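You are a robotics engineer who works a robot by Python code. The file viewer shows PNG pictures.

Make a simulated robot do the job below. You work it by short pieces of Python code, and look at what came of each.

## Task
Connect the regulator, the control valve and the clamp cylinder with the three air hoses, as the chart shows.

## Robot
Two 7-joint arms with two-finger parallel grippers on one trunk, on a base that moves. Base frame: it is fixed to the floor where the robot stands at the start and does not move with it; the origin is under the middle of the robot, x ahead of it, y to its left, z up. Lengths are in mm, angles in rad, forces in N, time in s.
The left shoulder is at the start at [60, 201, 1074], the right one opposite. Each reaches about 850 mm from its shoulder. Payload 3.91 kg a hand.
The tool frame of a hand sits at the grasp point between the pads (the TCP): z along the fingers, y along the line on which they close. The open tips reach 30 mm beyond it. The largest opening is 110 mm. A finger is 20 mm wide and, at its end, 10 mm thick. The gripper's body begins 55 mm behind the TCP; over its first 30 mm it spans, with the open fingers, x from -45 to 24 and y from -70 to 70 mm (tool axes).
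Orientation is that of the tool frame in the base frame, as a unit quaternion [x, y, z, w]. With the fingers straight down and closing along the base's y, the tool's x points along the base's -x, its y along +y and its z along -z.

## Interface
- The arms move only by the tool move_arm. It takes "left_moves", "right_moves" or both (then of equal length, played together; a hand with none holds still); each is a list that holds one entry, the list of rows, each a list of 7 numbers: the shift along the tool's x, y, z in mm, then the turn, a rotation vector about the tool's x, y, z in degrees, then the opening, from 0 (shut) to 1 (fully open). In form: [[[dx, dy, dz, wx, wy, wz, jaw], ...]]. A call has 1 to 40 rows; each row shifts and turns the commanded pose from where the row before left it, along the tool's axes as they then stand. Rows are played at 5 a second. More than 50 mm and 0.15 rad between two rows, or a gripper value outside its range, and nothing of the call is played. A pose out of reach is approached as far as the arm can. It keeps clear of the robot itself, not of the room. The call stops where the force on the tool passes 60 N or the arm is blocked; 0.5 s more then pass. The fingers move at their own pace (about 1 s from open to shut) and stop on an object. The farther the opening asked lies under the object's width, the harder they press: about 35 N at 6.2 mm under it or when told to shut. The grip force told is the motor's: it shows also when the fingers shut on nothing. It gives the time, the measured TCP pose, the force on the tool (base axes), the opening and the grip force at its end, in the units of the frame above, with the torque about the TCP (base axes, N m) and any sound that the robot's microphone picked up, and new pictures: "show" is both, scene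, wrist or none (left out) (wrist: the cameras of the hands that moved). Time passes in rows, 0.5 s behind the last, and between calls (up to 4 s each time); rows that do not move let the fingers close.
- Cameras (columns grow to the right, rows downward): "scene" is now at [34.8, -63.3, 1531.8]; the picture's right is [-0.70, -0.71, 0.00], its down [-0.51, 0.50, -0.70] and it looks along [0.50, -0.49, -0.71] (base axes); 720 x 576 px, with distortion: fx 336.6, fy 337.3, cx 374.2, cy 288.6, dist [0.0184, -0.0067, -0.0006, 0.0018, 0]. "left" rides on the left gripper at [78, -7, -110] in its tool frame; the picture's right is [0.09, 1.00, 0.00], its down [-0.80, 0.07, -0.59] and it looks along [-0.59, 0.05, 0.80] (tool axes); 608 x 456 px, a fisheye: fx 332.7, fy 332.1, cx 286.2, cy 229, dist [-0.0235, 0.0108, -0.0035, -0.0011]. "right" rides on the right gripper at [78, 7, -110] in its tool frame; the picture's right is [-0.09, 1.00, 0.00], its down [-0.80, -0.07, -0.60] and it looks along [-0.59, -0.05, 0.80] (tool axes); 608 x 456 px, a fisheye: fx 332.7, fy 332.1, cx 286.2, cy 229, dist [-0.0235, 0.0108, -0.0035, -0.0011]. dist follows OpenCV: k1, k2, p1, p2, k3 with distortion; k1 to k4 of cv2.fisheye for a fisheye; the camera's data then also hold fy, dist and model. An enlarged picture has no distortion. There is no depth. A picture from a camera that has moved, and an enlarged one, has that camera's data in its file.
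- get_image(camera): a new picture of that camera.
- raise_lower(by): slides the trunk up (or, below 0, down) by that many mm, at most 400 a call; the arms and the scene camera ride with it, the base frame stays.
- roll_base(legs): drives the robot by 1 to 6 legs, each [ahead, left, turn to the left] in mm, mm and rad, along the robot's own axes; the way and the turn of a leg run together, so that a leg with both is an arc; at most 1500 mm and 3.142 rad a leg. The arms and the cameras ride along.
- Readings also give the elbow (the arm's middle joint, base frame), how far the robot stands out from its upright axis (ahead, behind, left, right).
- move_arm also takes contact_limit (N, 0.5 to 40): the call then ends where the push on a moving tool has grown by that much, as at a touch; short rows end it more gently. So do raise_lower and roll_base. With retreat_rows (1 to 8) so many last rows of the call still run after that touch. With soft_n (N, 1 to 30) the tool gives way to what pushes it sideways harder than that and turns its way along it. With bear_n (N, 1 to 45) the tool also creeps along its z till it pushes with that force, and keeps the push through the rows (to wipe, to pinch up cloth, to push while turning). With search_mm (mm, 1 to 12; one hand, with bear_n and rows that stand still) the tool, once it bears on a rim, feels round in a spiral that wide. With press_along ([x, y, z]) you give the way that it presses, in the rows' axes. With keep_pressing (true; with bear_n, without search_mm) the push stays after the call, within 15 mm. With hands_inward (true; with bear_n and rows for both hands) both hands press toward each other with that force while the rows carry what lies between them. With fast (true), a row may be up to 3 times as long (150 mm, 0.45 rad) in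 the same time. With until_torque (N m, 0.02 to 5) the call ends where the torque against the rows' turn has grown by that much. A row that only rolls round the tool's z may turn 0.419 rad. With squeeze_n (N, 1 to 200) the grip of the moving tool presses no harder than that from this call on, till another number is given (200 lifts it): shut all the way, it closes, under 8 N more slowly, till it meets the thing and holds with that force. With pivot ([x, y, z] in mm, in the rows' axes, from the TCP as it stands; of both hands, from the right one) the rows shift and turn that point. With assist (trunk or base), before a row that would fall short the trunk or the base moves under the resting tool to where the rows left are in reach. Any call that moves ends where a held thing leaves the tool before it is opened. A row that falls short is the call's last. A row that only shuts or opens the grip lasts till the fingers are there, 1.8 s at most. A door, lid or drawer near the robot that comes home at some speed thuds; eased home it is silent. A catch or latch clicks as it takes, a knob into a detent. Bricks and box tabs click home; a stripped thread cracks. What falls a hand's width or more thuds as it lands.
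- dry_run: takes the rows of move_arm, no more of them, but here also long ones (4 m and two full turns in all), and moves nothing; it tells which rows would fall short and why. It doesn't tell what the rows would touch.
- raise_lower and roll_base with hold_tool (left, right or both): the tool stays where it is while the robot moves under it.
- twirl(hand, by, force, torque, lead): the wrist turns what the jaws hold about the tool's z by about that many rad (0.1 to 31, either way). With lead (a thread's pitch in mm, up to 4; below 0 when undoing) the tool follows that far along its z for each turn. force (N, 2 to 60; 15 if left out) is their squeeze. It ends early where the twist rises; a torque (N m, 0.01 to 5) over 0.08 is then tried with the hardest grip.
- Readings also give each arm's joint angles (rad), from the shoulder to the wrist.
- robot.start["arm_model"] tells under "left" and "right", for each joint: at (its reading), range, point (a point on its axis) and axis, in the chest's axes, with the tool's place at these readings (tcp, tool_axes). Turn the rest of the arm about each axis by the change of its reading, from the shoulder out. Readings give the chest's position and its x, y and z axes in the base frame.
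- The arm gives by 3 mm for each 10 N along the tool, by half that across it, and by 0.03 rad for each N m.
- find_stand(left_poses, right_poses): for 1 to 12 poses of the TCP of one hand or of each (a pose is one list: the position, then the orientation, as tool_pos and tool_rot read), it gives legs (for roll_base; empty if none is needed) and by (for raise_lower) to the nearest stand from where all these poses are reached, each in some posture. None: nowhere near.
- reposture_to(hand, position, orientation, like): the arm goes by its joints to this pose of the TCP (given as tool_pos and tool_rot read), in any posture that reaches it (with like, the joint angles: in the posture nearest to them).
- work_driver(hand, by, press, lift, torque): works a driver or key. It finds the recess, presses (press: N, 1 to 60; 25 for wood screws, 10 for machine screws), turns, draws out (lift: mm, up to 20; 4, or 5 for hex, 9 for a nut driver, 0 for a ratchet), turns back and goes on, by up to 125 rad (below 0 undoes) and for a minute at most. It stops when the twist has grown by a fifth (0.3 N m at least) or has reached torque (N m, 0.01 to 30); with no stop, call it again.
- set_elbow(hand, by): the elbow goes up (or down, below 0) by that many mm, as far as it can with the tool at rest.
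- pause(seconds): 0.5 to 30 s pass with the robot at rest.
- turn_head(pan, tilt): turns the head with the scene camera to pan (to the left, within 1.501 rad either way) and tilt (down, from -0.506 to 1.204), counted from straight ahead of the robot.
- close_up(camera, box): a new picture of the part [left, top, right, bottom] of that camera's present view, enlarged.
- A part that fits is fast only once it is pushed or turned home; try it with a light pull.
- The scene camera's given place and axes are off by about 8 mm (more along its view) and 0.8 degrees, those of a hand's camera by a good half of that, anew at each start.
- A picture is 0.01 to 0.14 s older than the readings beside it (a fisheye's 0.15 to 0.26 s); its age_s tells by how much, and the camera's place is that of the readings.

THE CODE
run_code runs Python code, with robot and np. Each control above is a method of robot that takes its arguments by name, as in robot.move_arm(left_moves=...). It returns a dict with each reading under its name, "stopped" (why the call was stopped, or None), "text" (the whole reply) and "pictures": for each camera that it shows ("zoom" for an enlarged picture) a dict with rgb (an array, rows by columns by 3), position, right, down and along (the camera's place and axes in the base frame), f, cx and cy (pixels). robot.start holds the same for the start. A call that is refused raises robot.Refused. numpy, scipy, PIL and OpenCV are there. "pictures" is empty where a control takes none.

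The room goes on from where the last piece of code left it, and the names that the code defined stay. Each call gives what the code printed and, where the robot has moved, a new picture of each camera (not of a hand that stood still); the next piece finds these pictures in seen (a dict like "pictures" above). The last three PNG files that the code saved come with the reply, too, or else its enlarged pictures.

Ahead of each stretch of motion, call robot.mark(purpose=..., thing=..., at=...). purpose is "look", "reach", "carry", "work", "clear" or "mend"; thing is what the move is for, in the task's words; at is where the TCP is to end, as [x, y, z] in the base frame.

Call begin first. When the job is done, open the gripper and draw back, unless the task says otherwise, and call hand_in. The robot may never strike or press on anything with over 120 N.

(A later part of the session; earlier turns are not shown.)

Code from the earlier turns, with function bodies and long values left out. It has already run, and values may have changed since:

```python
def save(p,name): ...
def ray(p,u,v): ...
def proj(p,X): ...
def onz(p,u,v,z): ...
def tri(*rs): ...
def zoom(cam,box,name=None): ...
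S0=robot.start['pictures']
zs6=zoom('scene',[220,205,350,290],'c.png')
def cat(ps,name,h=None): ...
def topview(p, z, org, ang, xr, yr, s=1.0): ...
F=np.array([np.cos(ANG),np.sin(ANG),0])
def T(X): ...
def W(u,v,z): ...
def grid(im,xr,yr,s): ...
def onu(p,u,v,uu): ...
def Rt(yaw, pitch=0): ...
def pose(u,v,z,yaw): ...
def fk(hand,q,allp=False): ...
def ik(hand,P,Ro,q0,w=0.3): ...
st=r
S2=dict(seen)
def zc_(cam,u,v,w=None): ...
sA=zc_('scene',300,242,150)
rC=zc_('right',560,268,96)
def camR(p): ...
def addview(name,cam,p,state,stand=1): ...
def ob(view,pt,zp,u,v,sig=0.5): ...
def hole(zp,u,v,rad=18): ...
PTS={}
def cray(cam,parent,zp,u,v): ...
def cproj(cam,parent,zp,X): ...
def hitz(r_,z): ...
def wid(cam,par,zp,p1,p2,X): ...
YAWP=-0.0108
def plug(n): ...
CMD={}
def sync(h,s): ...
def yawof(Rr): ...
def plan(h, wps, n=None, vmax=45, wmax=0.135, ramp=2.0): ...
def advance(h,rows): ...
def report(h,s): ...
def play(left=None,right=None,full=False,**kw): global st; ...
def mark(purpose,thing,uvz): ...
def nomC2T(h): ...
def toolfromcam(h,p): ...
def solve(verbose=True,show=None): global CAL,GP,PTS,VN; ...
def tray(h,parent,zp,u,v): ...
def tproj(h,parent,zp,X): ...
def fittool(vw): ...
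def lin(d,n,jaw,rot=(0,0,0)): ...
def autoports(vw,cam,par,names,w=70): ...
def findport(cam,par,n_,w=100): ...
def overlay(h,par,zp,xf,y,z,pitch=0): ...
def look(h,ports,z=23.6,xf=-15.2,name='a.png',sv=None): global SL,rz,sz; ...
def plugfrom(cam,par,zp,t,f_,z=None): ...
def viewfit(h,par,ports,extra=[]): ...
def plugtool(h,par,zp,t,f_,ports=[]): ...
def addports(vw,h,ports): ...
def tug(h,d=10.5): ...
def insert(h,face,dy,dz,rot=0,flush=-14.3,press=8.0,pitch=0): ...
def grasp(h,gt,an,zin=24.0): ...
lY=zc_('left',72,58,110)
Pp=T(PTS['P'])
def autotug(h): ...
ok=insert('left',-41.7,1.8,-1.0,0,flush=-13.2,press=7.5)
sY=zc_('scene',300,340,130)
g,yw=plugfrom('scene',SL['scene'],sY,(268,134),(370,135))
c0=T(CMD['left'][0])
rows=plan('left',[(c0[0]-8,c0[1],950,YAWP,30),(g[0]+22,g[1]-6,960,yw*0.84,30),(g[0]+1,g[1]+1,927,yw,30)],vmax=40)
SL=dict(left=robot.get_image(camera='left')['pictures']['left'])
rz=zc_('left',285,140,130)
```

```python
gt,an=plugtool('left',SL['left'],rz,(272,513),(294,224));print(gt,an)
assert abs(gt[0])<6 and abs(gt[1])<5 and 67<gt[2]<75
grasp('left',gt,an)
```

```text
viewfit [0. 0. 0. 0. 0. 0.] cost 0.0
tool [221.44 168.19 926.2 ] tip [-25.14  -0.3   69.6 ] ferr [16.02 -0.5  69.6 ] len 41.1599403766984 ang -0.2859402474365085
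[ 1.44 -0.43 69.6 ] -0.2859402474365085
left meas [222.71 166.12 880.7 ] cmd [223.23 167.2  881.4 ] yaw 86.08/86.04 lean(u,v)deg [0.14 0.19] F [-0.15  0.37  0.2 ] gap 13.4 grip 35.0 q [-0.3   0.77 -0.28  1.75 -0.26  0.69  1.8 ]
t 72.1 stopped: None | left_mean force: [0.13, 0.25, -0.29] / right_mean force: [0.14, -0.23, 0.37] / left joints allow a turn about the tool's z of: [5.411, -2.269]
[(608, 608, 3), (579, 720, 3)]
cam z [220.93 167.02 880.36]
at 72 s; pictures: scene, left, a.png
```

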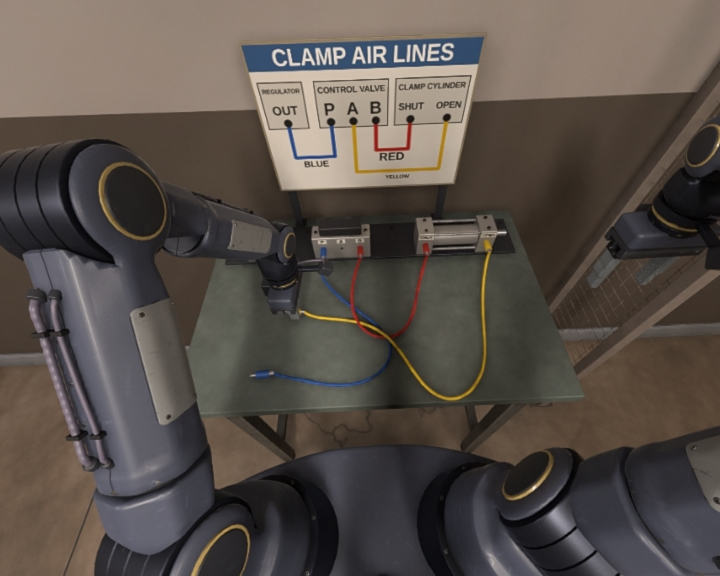

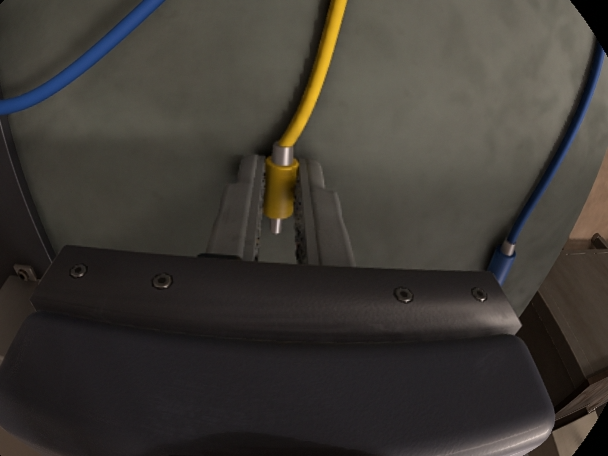

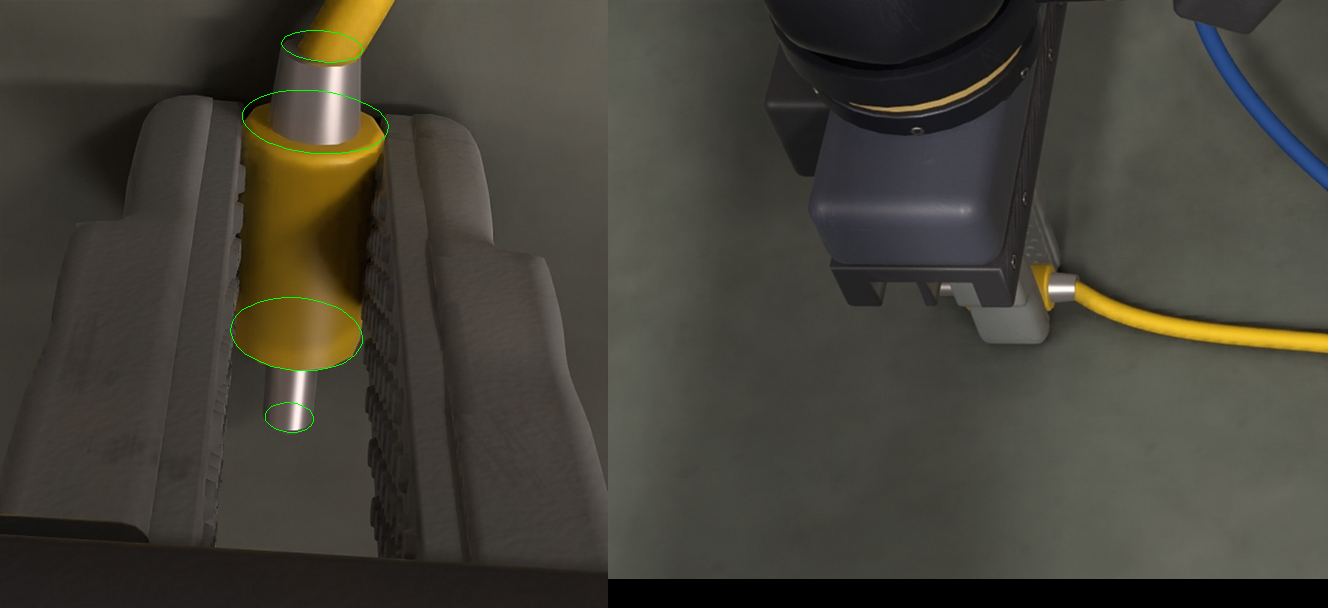

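```python
Pp=T(PTS['A']);pre=(Pp[0]-27-13,Pp[1]+1.8,Pp[2]+24.8)
mark('carry','yellow air hose to valve port A',(Pp[0]-15,Pp[1],Pp[2]+24))
rows=plan('left',[(226,162,922,np.radians(78),0),(275,95,950,np.radians(30),0),(318,63,930,YAWP+0.04,0),(*pre,YAWP,0)],vmax=34)
print(len(rows),robot.dry_run(left_moves=[rows])['text'])
play(left=rows)
look('left',['A','OUT'],24.0)
tp,tR=addports('l11','left',['A','OUT'])
```

```text
14 every row is in reach
left meas [333.7   60.31 916.9 ] cmd [335.37  61.55 917.68] yaw -0.49/-0.62 lean(u,v)deg [0.05 0.36] F [-0.8  -0.43  0.2 ] gap 13.4 grip 35.1 q [-0.24  1.04  0.1   1.14 -0.47  1.12  0.52]
t 75.3 stopped: None | left joints allow a turn about the tool's z of: [3.84, -3.142]
[(608, 608, 3), (579, 720, 3)]
A [320.33 290.44] [-41.77  -1.    24.  ]
OUT [238.06 275.95] [-41.15 206.68  24.  ]
tool [333.36  61.26 916.75] cam [333.02  62.01 916.06] read [333.7   60.31 916.9 ]
A [375.36  59.93 892.67] in tool [-41.93  -1.04  24.2 ]
OUT [377.74 269.65 892.84] in tool [-42.19 208.69  25.15]
axis in tool [-1000.      -0.71     3.03]
at 75 s; pictures: scene, left, a.png
```

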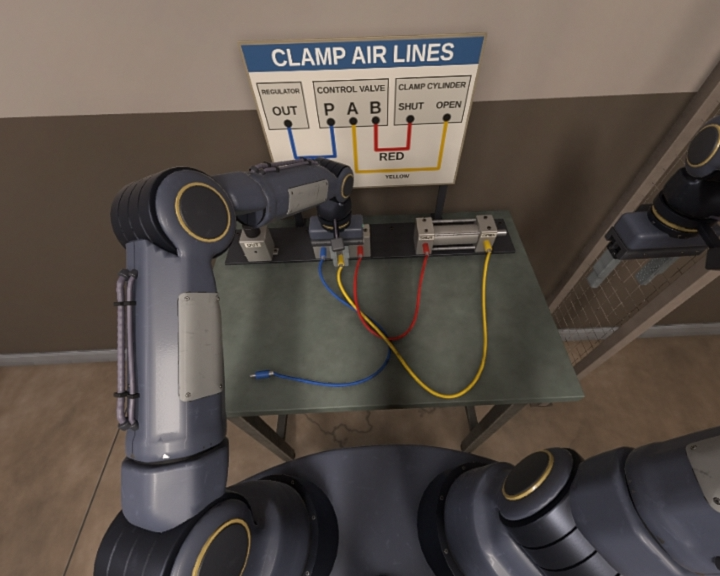

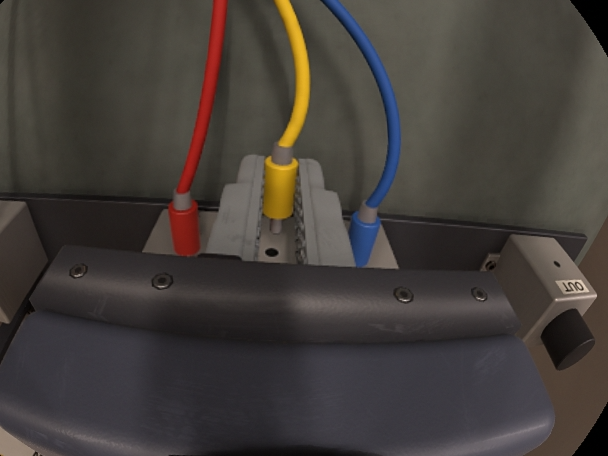

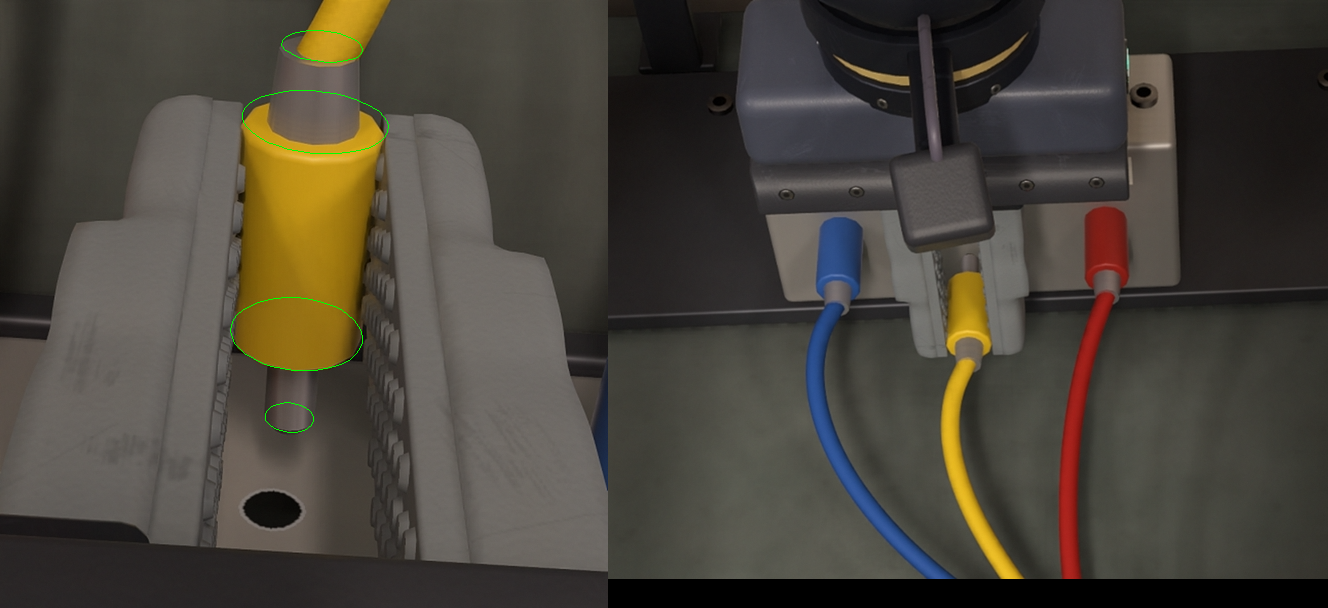

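```python
mark('work','yellow air hose into valve port A',(Pp[0]-15,Pp[1],Pp[2]+24))
ok=insert('left',-41.9,-1.1,-0.4,0,flush=-15.3,press=7.5);print(ok)
if ok: autotug('left')
look('left',['OUT'],24.0)
sY=zc_('scene',275,370,100);save(sY,'b.png')
sH=zc_('scene',365,325,170);save(sH,'c.png')
```

```text
left meas [353.16  59.   918.9 ] cmd [357.46  60.21 918.08] yaw -0.38/-0.62 lean(u,v)deg [-0.31  0.41] F [-6.42  0.46  1.9 ] gap 13.4 grip 35.3 q [-0.23  1.1   0.1   1.01 -0.46  1.19  0.48]
t 76.9 stopped: None | left joints allow a turn about the tool's z of: [3.665, -2.967]
left meas [360.7   59.52 920.1 ] cmd [369.46  60.08 918.08] yaw -0.60/-0.62 lean(u,v)deg [-1.03  0.51] F [-22.31   3.62   7.6 ] gap 13.4 grip 35.0 q [-0.23  1.14  0.1   0.93 -0.46  1.24  0.46]
t 78.4 stopped: None | left_mean force: [-19.48, 11.41, 7.06] / right_mean force: [0.01, -0.05, -0.14] / left joints allow a turn about the tool's z of: [3.665, -2.967] / heard: snap
True
left meas [358.86  60.08 916.4 ] cmd [356.99  60.21 918.08] yaw -0.49/-0.62 lean(u,v)deg [0.43 0.2 ] F [ 7.28 -0.45  0.8 ] gap 13.4 grip 35.0 q [-0.23  1.1   0.1   1.   -0.47  1.18  0.48]
t 79.5 stopped: None | left_mean force: [5.97, -1.12, 0.86] / right_mean force: [0.11, -0.18, 0.08] / left joints allow a turn about the tool's z of: [3.665, -2.967]
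[(608, 608, 3), (579, 720, 3)]
OUT [326.48 300.59] [-15.26 205.67  24.  ]
at 80 s; pictures: scene, left, a.png, b.png, c.png
```

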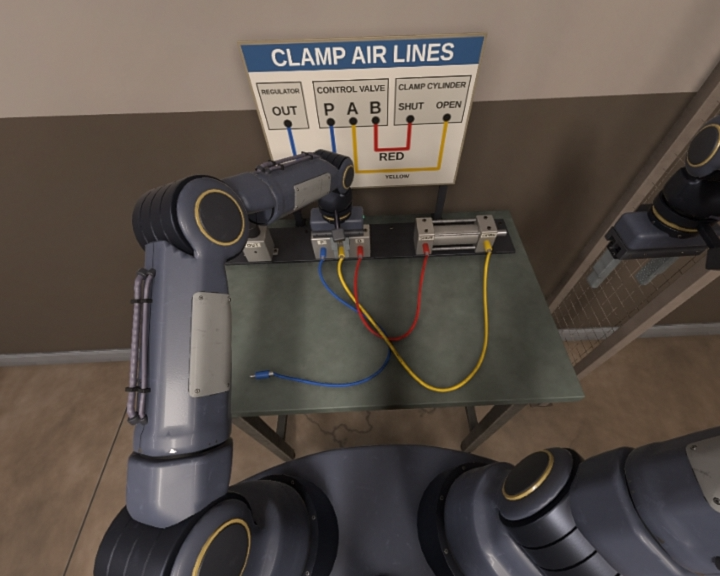

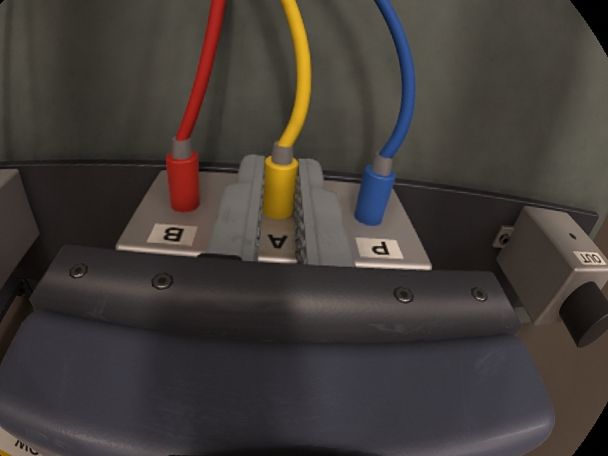

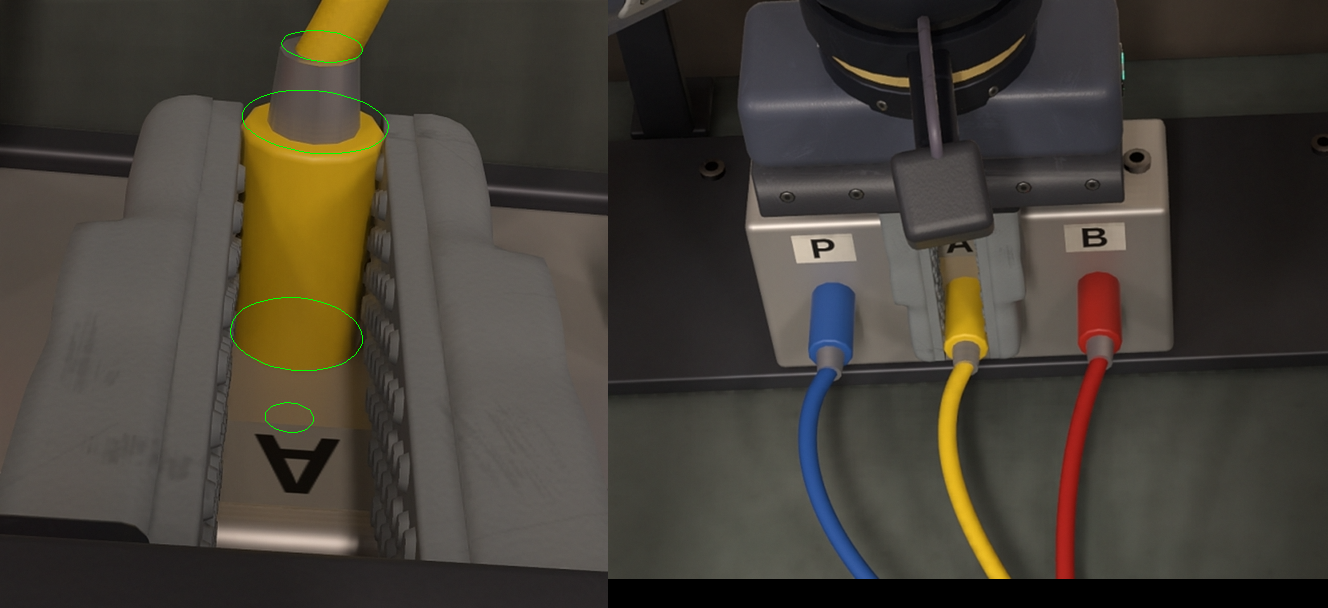

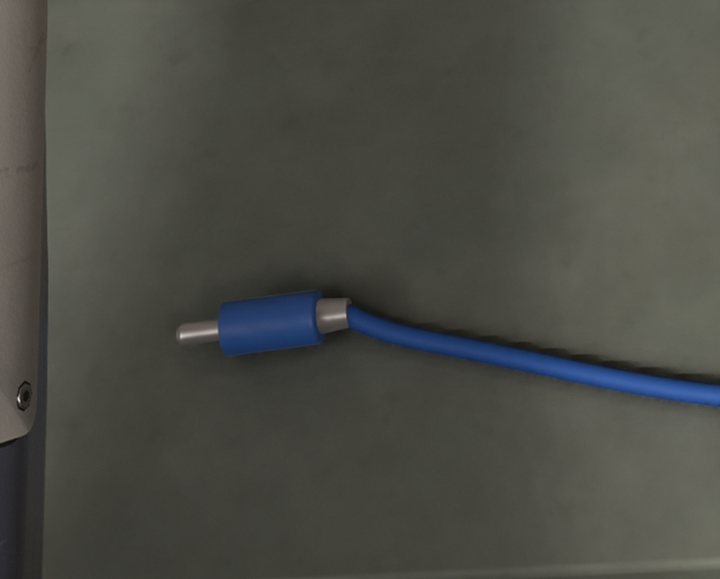

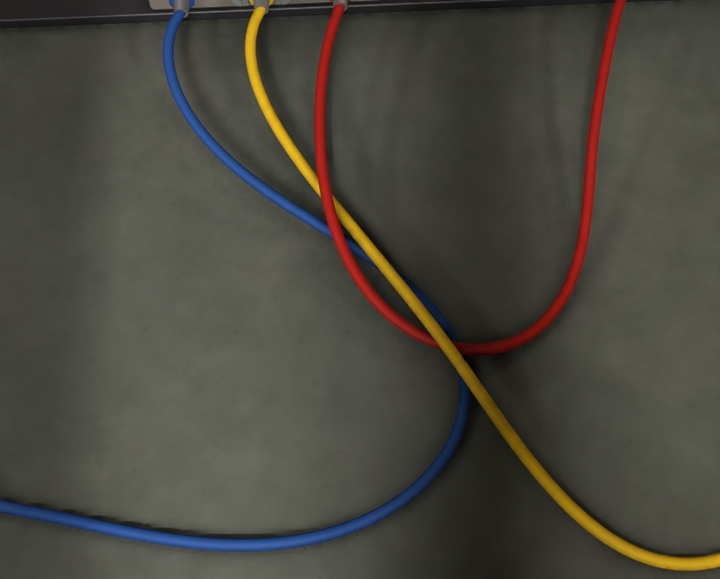

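```python
g,yw=plugfrom('scene',SL['scene'],sY,(178,334),(332,315))
c0=T(CMD['left'][0])
mark('clear','yellow air hose at valve port A',(c0[0]-8,c0[1],950))
play(left=[[-2,0,0,0,0,0,0],[0,0,0,0,0,0,28/110]])
rows=plan('left',[(c0[0]-8,c0[1],952,YAWP,28),(g[0]+35,g[1]-15,965,yw*0.86,28),(g[0]+1,g[1]+1,927,yw,28)],vmax=40)
print(len(rows),robot.dry_run(left_moves=[rows])['text'])
mark('reach','blue air hose, second plug',(g[0],g[1],881))
play(left=rows)
SL=dict(left=robot.get_image(camera='left')['pictures']['left']);rz=zc_('left',285,140,130);save(rz,'a.png')
```

```text
len 42.37312324351557
[ 78.2  219.75 856.6 ] 94.08912696629183
left meas [356.98  59.66 917.6 ] cmd [358.99  60.19 918.08] yaw -0.94/-0.62 lean(u,v)deg [-0.06  0.34] F [ 0.28 -0.43 -0.5 ] gap 28.2 grip 0.2 q [-0.23  1.1   0.1   1.   -0.46  1.19  0.47]
t 80.4 stopped: None | left joints allow a turn about the tool's z of: [3.665, -2.967]
16 every row is in reach
left meas [ 78.6  221.77 927.6 ] cmd [ 79.2  220.75 927.  ] yaw 93.84/94.09 lean(u,v)deg [0. 0.] F [-0.41 -0.05  0.4 ] gap 28.2 grip 0.1 q [-0.35  0.33 -0.37  2.26 -0.41  0.61  1.98]
t 84.1 stopped: None | left joints allow a turn about the tool's z of: [5.411, -2.443]
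at 84 s; pictures: scene, left, a.png
```

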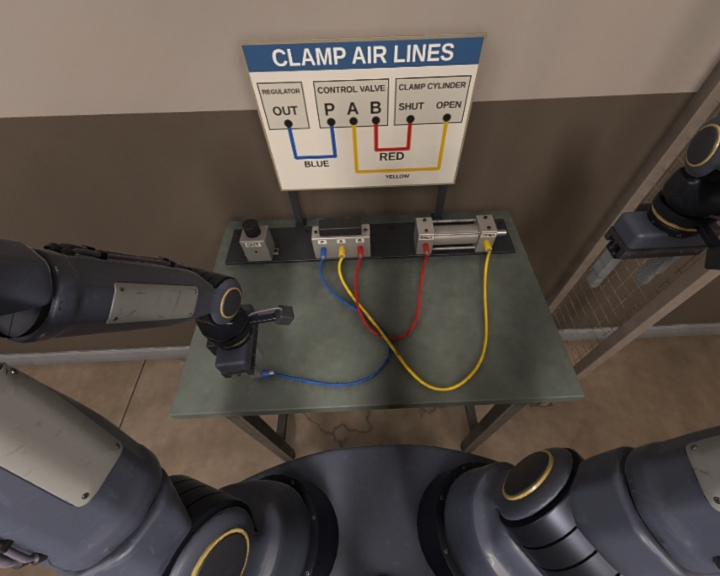

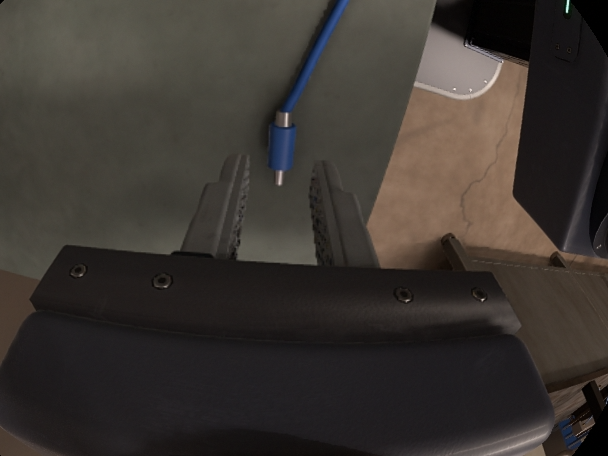

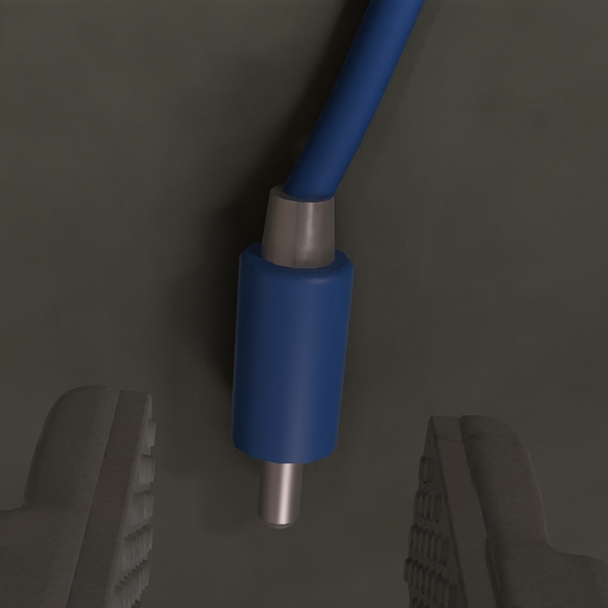

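```python
gt,an=plugtool('left',SL['left'],rz,(278,517),(301,226));print(gt,an)
assert abs(gt[0])<6 and abs(gt[1])<5 and 67<gt[2]<75
grasp('left',gt,an)
```

```text
viewfit [0. 0. 0. 0. 0. 0.] cost 0.0
tool [ 78.48 221.09 927.09] tip [-26.21   0.66  70.49] ferr [15.56  0.43 70.49] len 41.77265139270708 ang -0.30594217052070444
[ 0.68  0.51 70.49] -0.30594217052070444
left meas [ 77.86 220.93 880.7 ] cmd [ 78.74 220.03 880.51] yaw 94.25/94.40 lean(u,v)deg [-0.29  0.18] F [-0.11  1.36  1.  ] gap 13.5 grip 35.2 q [-0.31  0.49 -0.39  2.29 -0.43  0.42  2.  ]
t 86.1 stopped: None | left_mean force: [-0.11, 0.33, 0.54] / right_mean force: [0.06, -0.56, -0.14] / left joints allow a turn about the tool's z of: [5.76, -2.443]
[(608, 608, 3), (579, 720, 3)]
cam z [ 76.4  220.89 879.31]
at 86 s; pictures: scene, left, a.png
```

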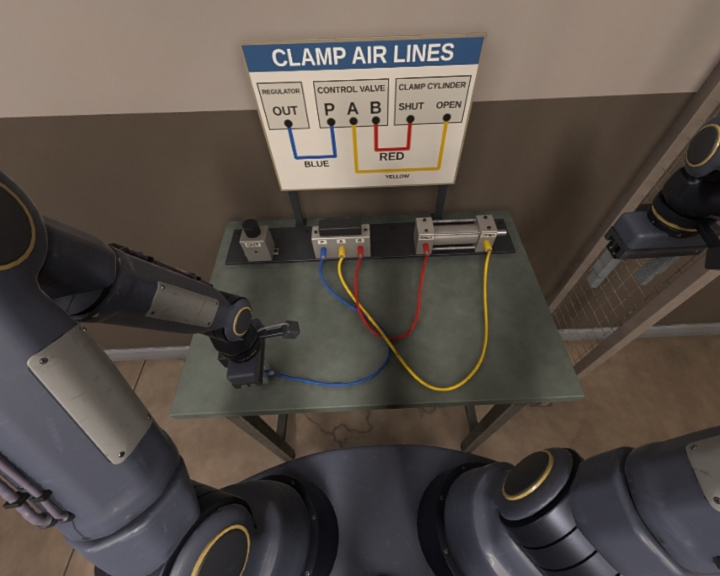

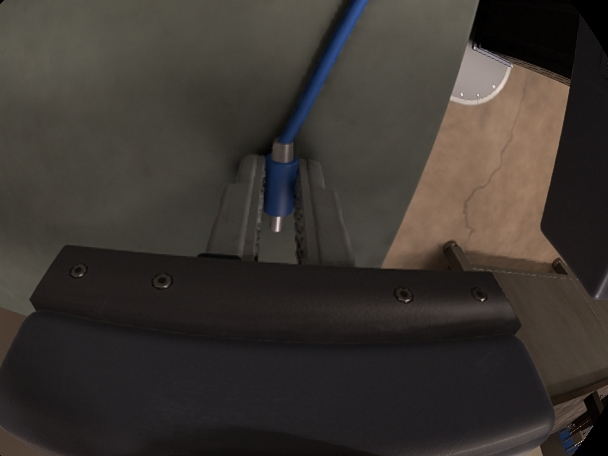

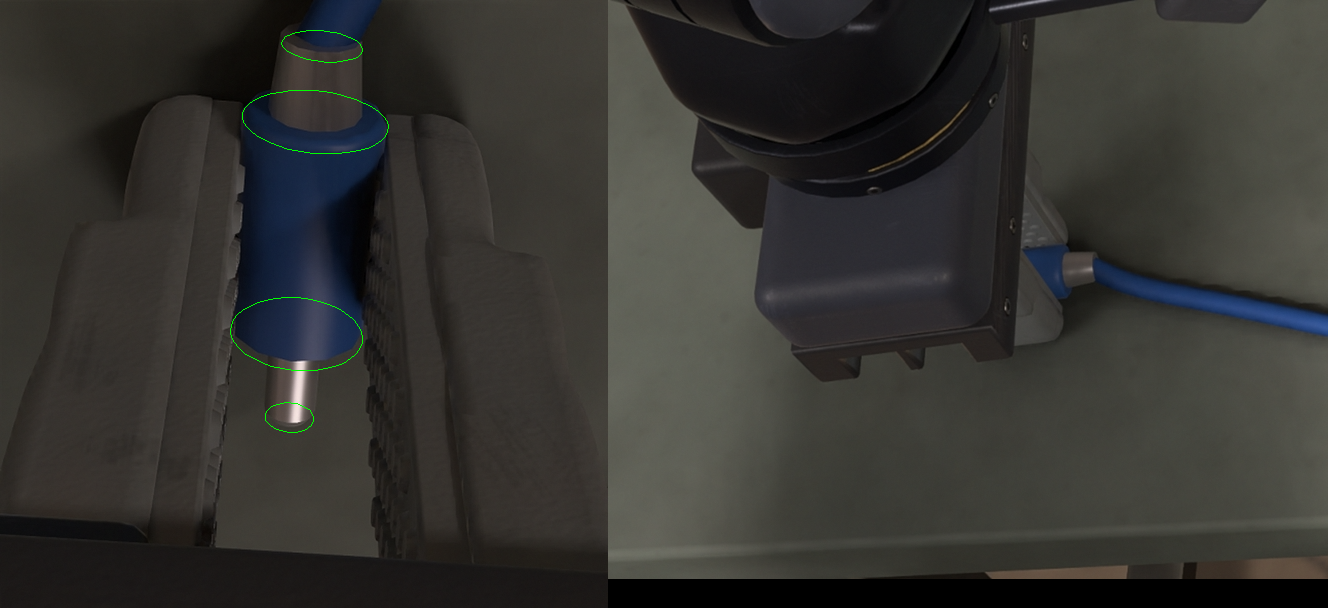

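```python
K_=tri(cray('scene',S0['scene'],zs6,92,248),cray('scene',S2['scene'],sA,119,203),cray('right',S2['right'],rC,550,370));print('knob top',T(K_[0]),K_[1])
Pp=T(PTS['OUT']);pre=(Pp[0]-27-13,Pp[1]+1.0,Pp[2]+24.8)
assert T(K_[0])[2]<pre[2]+55-6
mark('carry','blue air hose to regulator port OUT',(Pp[0]-14,Pp[1],Pp[2]+24))
rows=plan('left',[(86,222,915,np.radians(88),0),(215,255,932,np.radians(38),0),(315,269,922,YAWP+0.05,0),(*pre,YAWP,0)],vmax=34)
print(len(rows),robot.dry_run(left_moves=[rows])['text'])
play(left=rows)
look('left',['OUT'],23.7)
tp,tR=addports('l12','left',['OUT'])
```

```text
knob top [405.74 269.01 956.84] [0.7581930609494955, 0.3834767227921842, 0.5777900228318197]
15 every row is in reach
left meas [335.88 270.24 917.7 ] cmd [337.74 270.65 917.64] yaw -0.60/-0.62 lean(u,v)deg [ 0.15 -0.2 ] F [-0.08 -0.35 -1.4 ] gap 13.5 grip 34.9 q [ 0.14  0.87  0.1   1.22 -0.48  1.09  0.15]
t 89.6 stopped: None | left joints allow a turn about the tool's z of: [3.316, -3.665]
[(608, 608, 3), (579, 720, 3)]
OUT [305.11 298.57] [-40.93  -0.17  23.7 ]
tool [337.68 270.31 915.41] cam [337.75 270.32 915.47] read [335.88 270.24 917.7 ]
OUT [377.76 269.66 892.85] in tool [-40.03  -0.21  22.65]
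axis in tool [-1000.      -0.27     2.29]
at 90 s; pictures: scene, left, a.png
```

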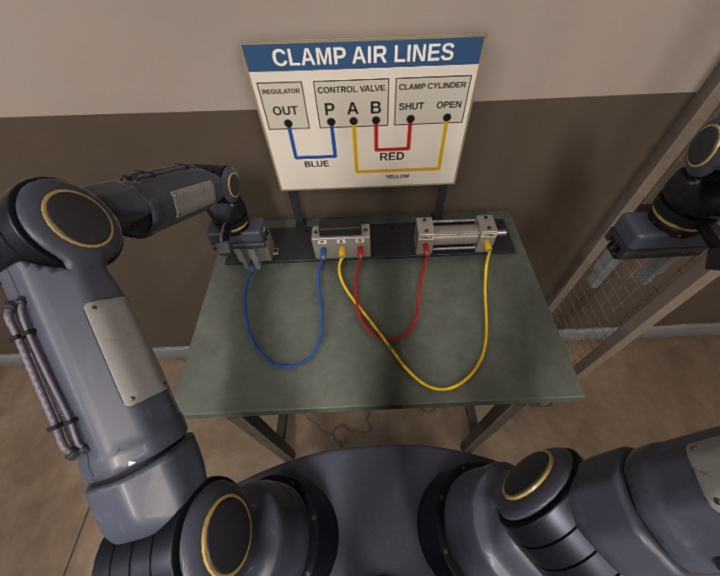

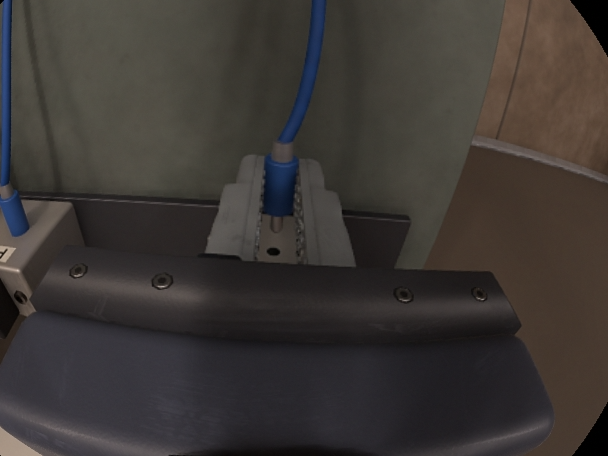

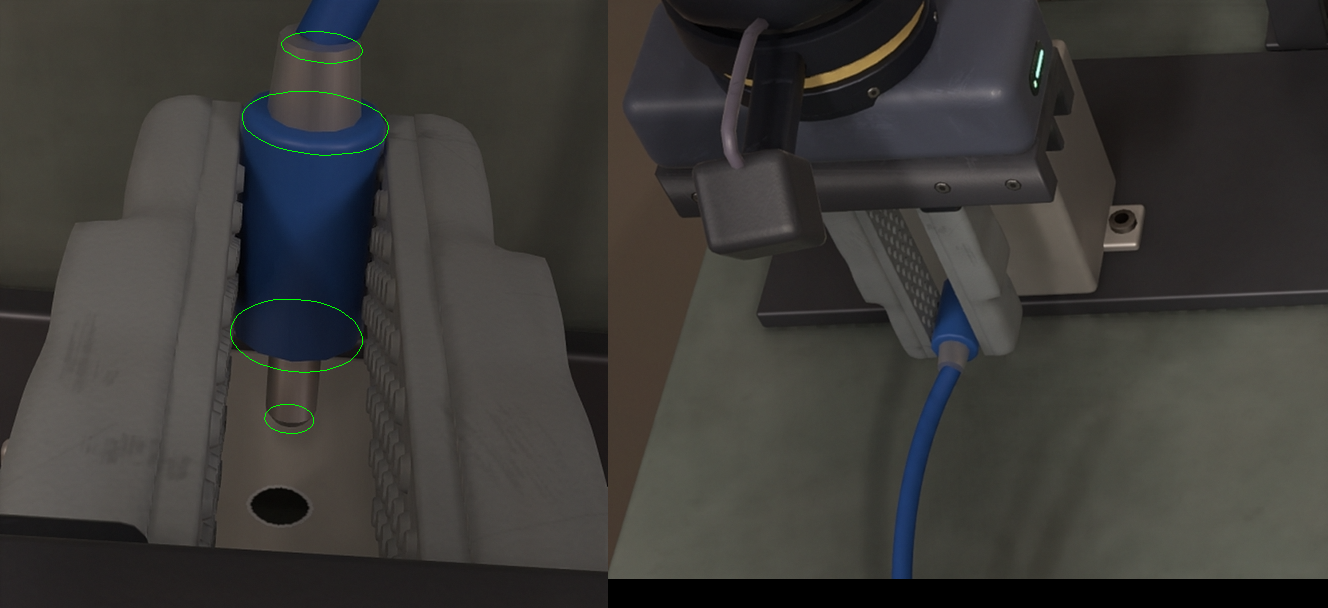

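```python
mark('work','blue air hose into regulator port OUT',(Pp[0]-14,Pp[1],Pp[2]+24))
ok=insert('left',-40.9,-0.3,-0.4,0,flush=-13.6,press=7.5);print(ok)
if ok: autotug('left')
look('left',[],23.7,xf=-14)
```

```text
left meas [357.19 269.66 917.  ] cmd [360.53 270.11 918.04] yaw -0.60/-0.62 lean(u,v)deg [-0.2  -0.15] F [-5.79 -0.04 -0.3 ] gap 13.5 grip 35.3 q [ 0.13  0.93  0.1   1.09 -0.48  1.15  0.13]
t 91.2 stopped: None | left joints allow a turn about the tool's z of: [3.316, -3.491]
left meas [363.88 270.17 916.7 ] cmd [372.53 269.98 918.04] yaw -0.60/-0.62 lean(u,v)deg [-1.17  0.02] F [-19.05  -0.79   3.6 ] gap 13.5 grip 34.9 q [ 0.12  0.97  0.1   1.02 -0.47  1.2   0.11]
t 92.7 stopped: None | left_mean force: [-17.84, 6.64, 4.69] / right_mean force: [0.08, 0.39, -0.08] / left joints allow a turn about the tool's z of: [3.316, -3.316] / heard: snap
True
left meas [363.34 270.17 916.2 ] cmd [361.45 270.1  918.04] yaw -0.60/-0.62 lean(u,v)deg [0.34 0.06] F [ 8.28  0.81 -1.3 ] gap 13.5 grip 35.2 q [ 0.12  0.94  0.1   1.07 -0.48  1.15  0.12]
t 93.8 stopped: None | left_mean force: [6.16, -1.41, -1.22] / right_mean force: [0.06, -0.07, 0.06] / left joints allow a turn about the tool's z of: [3.316, -3.491]
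[(608, 608, 3), (579, 720, 3)]
at 94 s; pictures: scene, left, a.png
```

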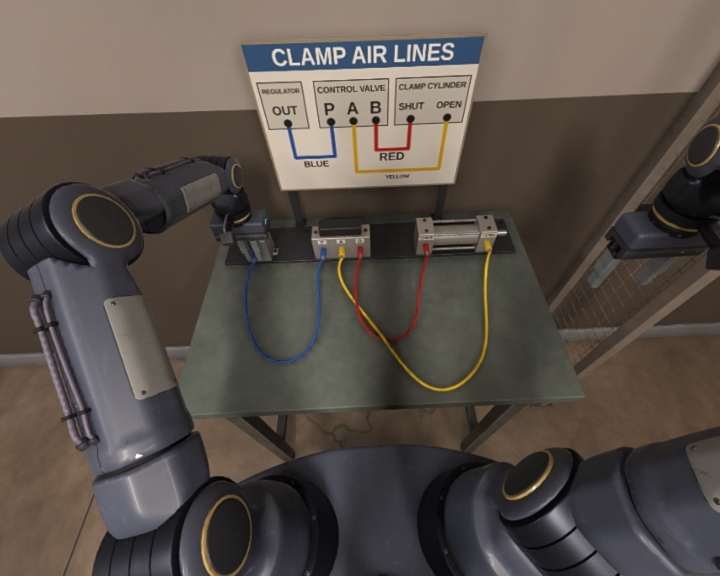

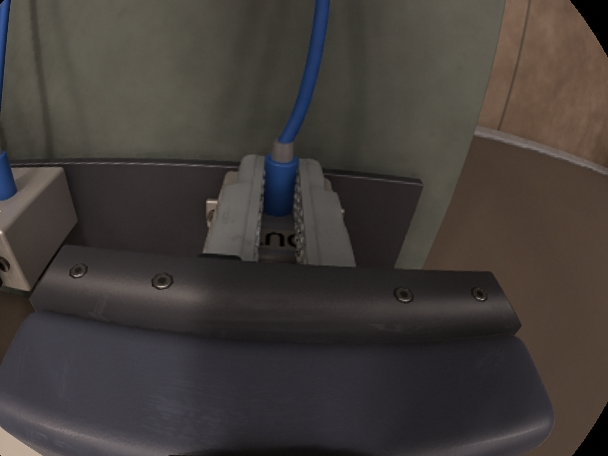

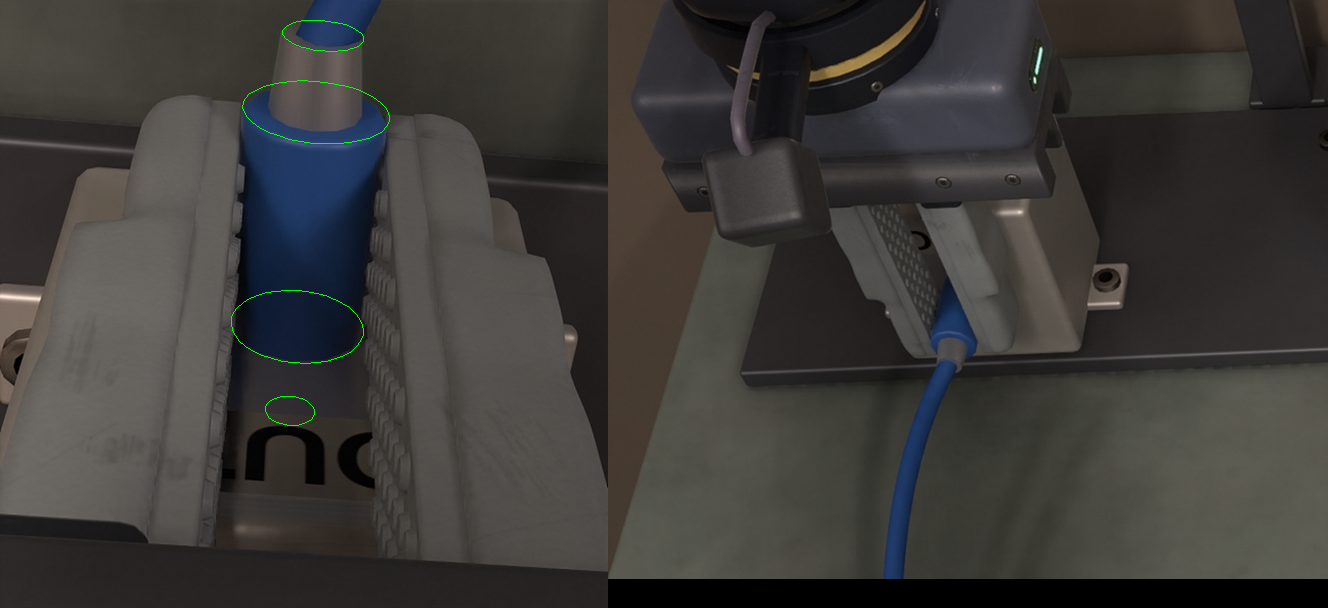

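```python
c0=T(CMD['left'][0])
mark('clear','blue air hose at regulator port OUT',(150,380,1090))
play(left=[[-2,0,0,0,0,0,0],[0,0,0,0,0,0,32/110]])
rows=plan('left',[(c0[0]-10,c0[1],955,YAWP,36),(150,380,1090,0,80)],vmax=40)
print(len(rows),robot.dry_run(left_moves=[rows])['text'])
play(left=rows)
f1=zc_('scene',305,250,150);f2=zc_('scene',458,245,110);cat([f1,f2],'a.png')
save(zoom('scene',[170,25,590,420]),'b.png')
```

```text
left meas [361.22 267.93 917.6 ] cmd [363.45 270.07 918.04] yaw -0.60/-0.62 lean(u,v)deg [-0.15  0.2 ] F [-0.07  0.19 -0.2 ] gap 31.6 grip 0.1 q [ 0.12  0.94  0.1   1.06 -0.47  1.16  0.12]
t 94.5 stopped: None | left joints allow a turn about the tool's z of: [3.316, -3.491]
10 every row is in reach
left meas [ 148.82  379.3  1089.8 ] cmd [ 150.  380. 1090.] yaw -0.13/0.00 lean(u,v)deg [-0.06  0.34] F [-0.52 -0.31 -0.4 ] gap 78.3 grip 0.1 q [ 0.33  0.14  0.09  1.65 -0.37  1.28 -0.14]
t 96.9 stopped: None | left joints allow a turn about the tool's z of: [2.793, -3.142]
[(579, 720, 3), (579, 720, 3)]
at 97 s; pictures: scene, left, a.png, b.png
```

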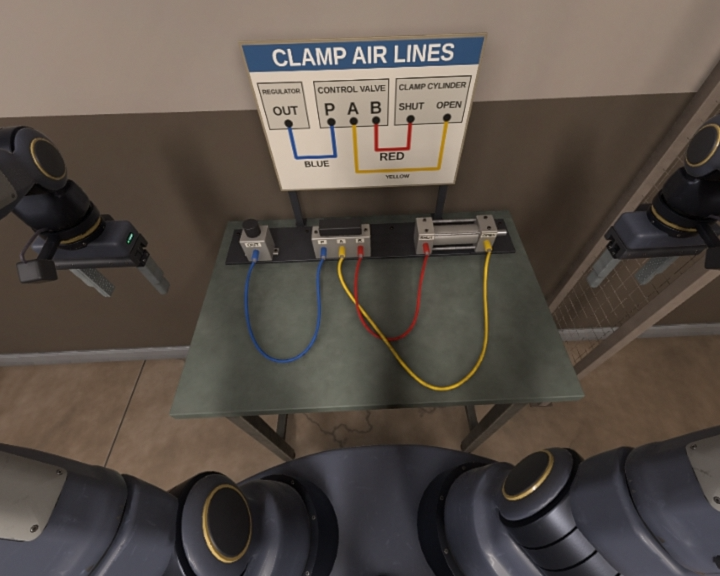

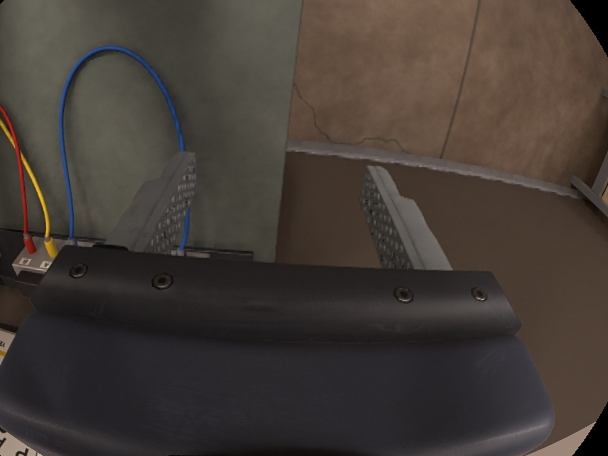

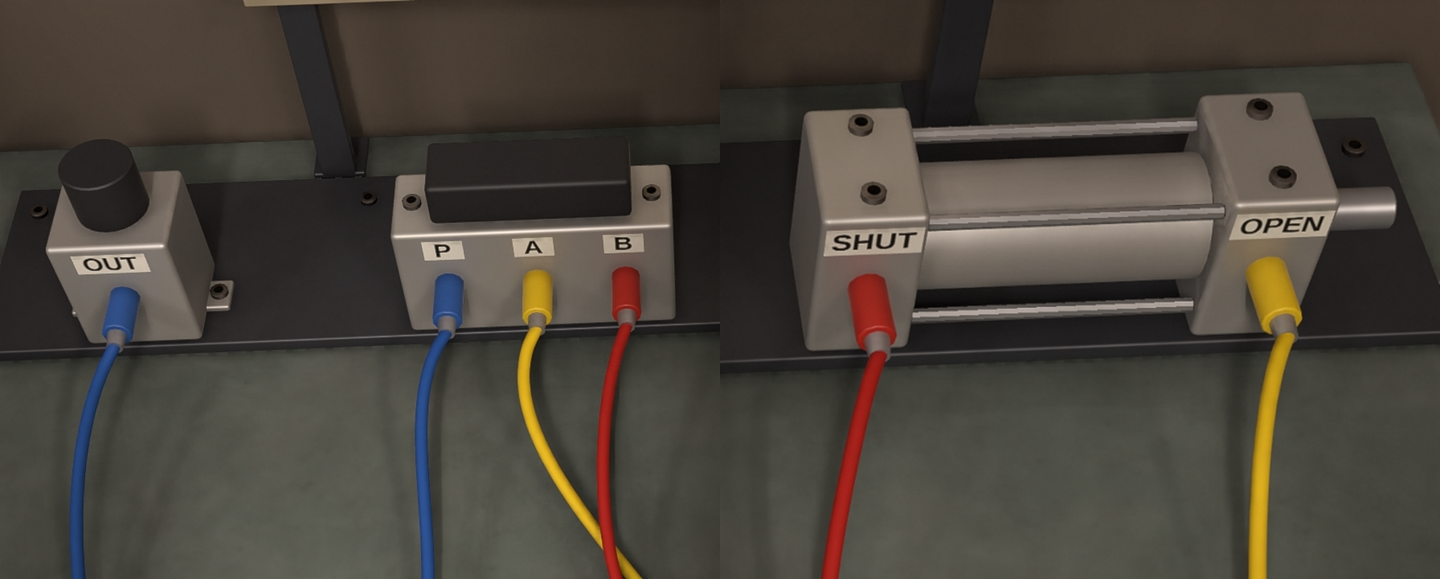

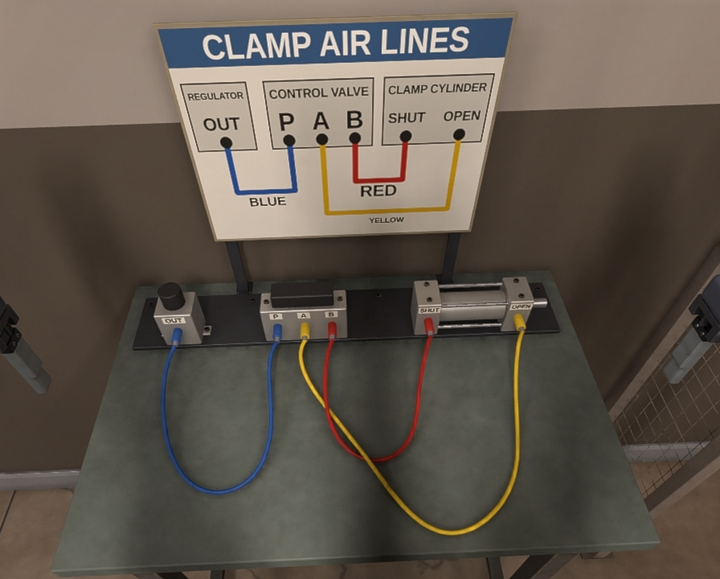

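Request:
hand_in()

```text
Handed in.
```

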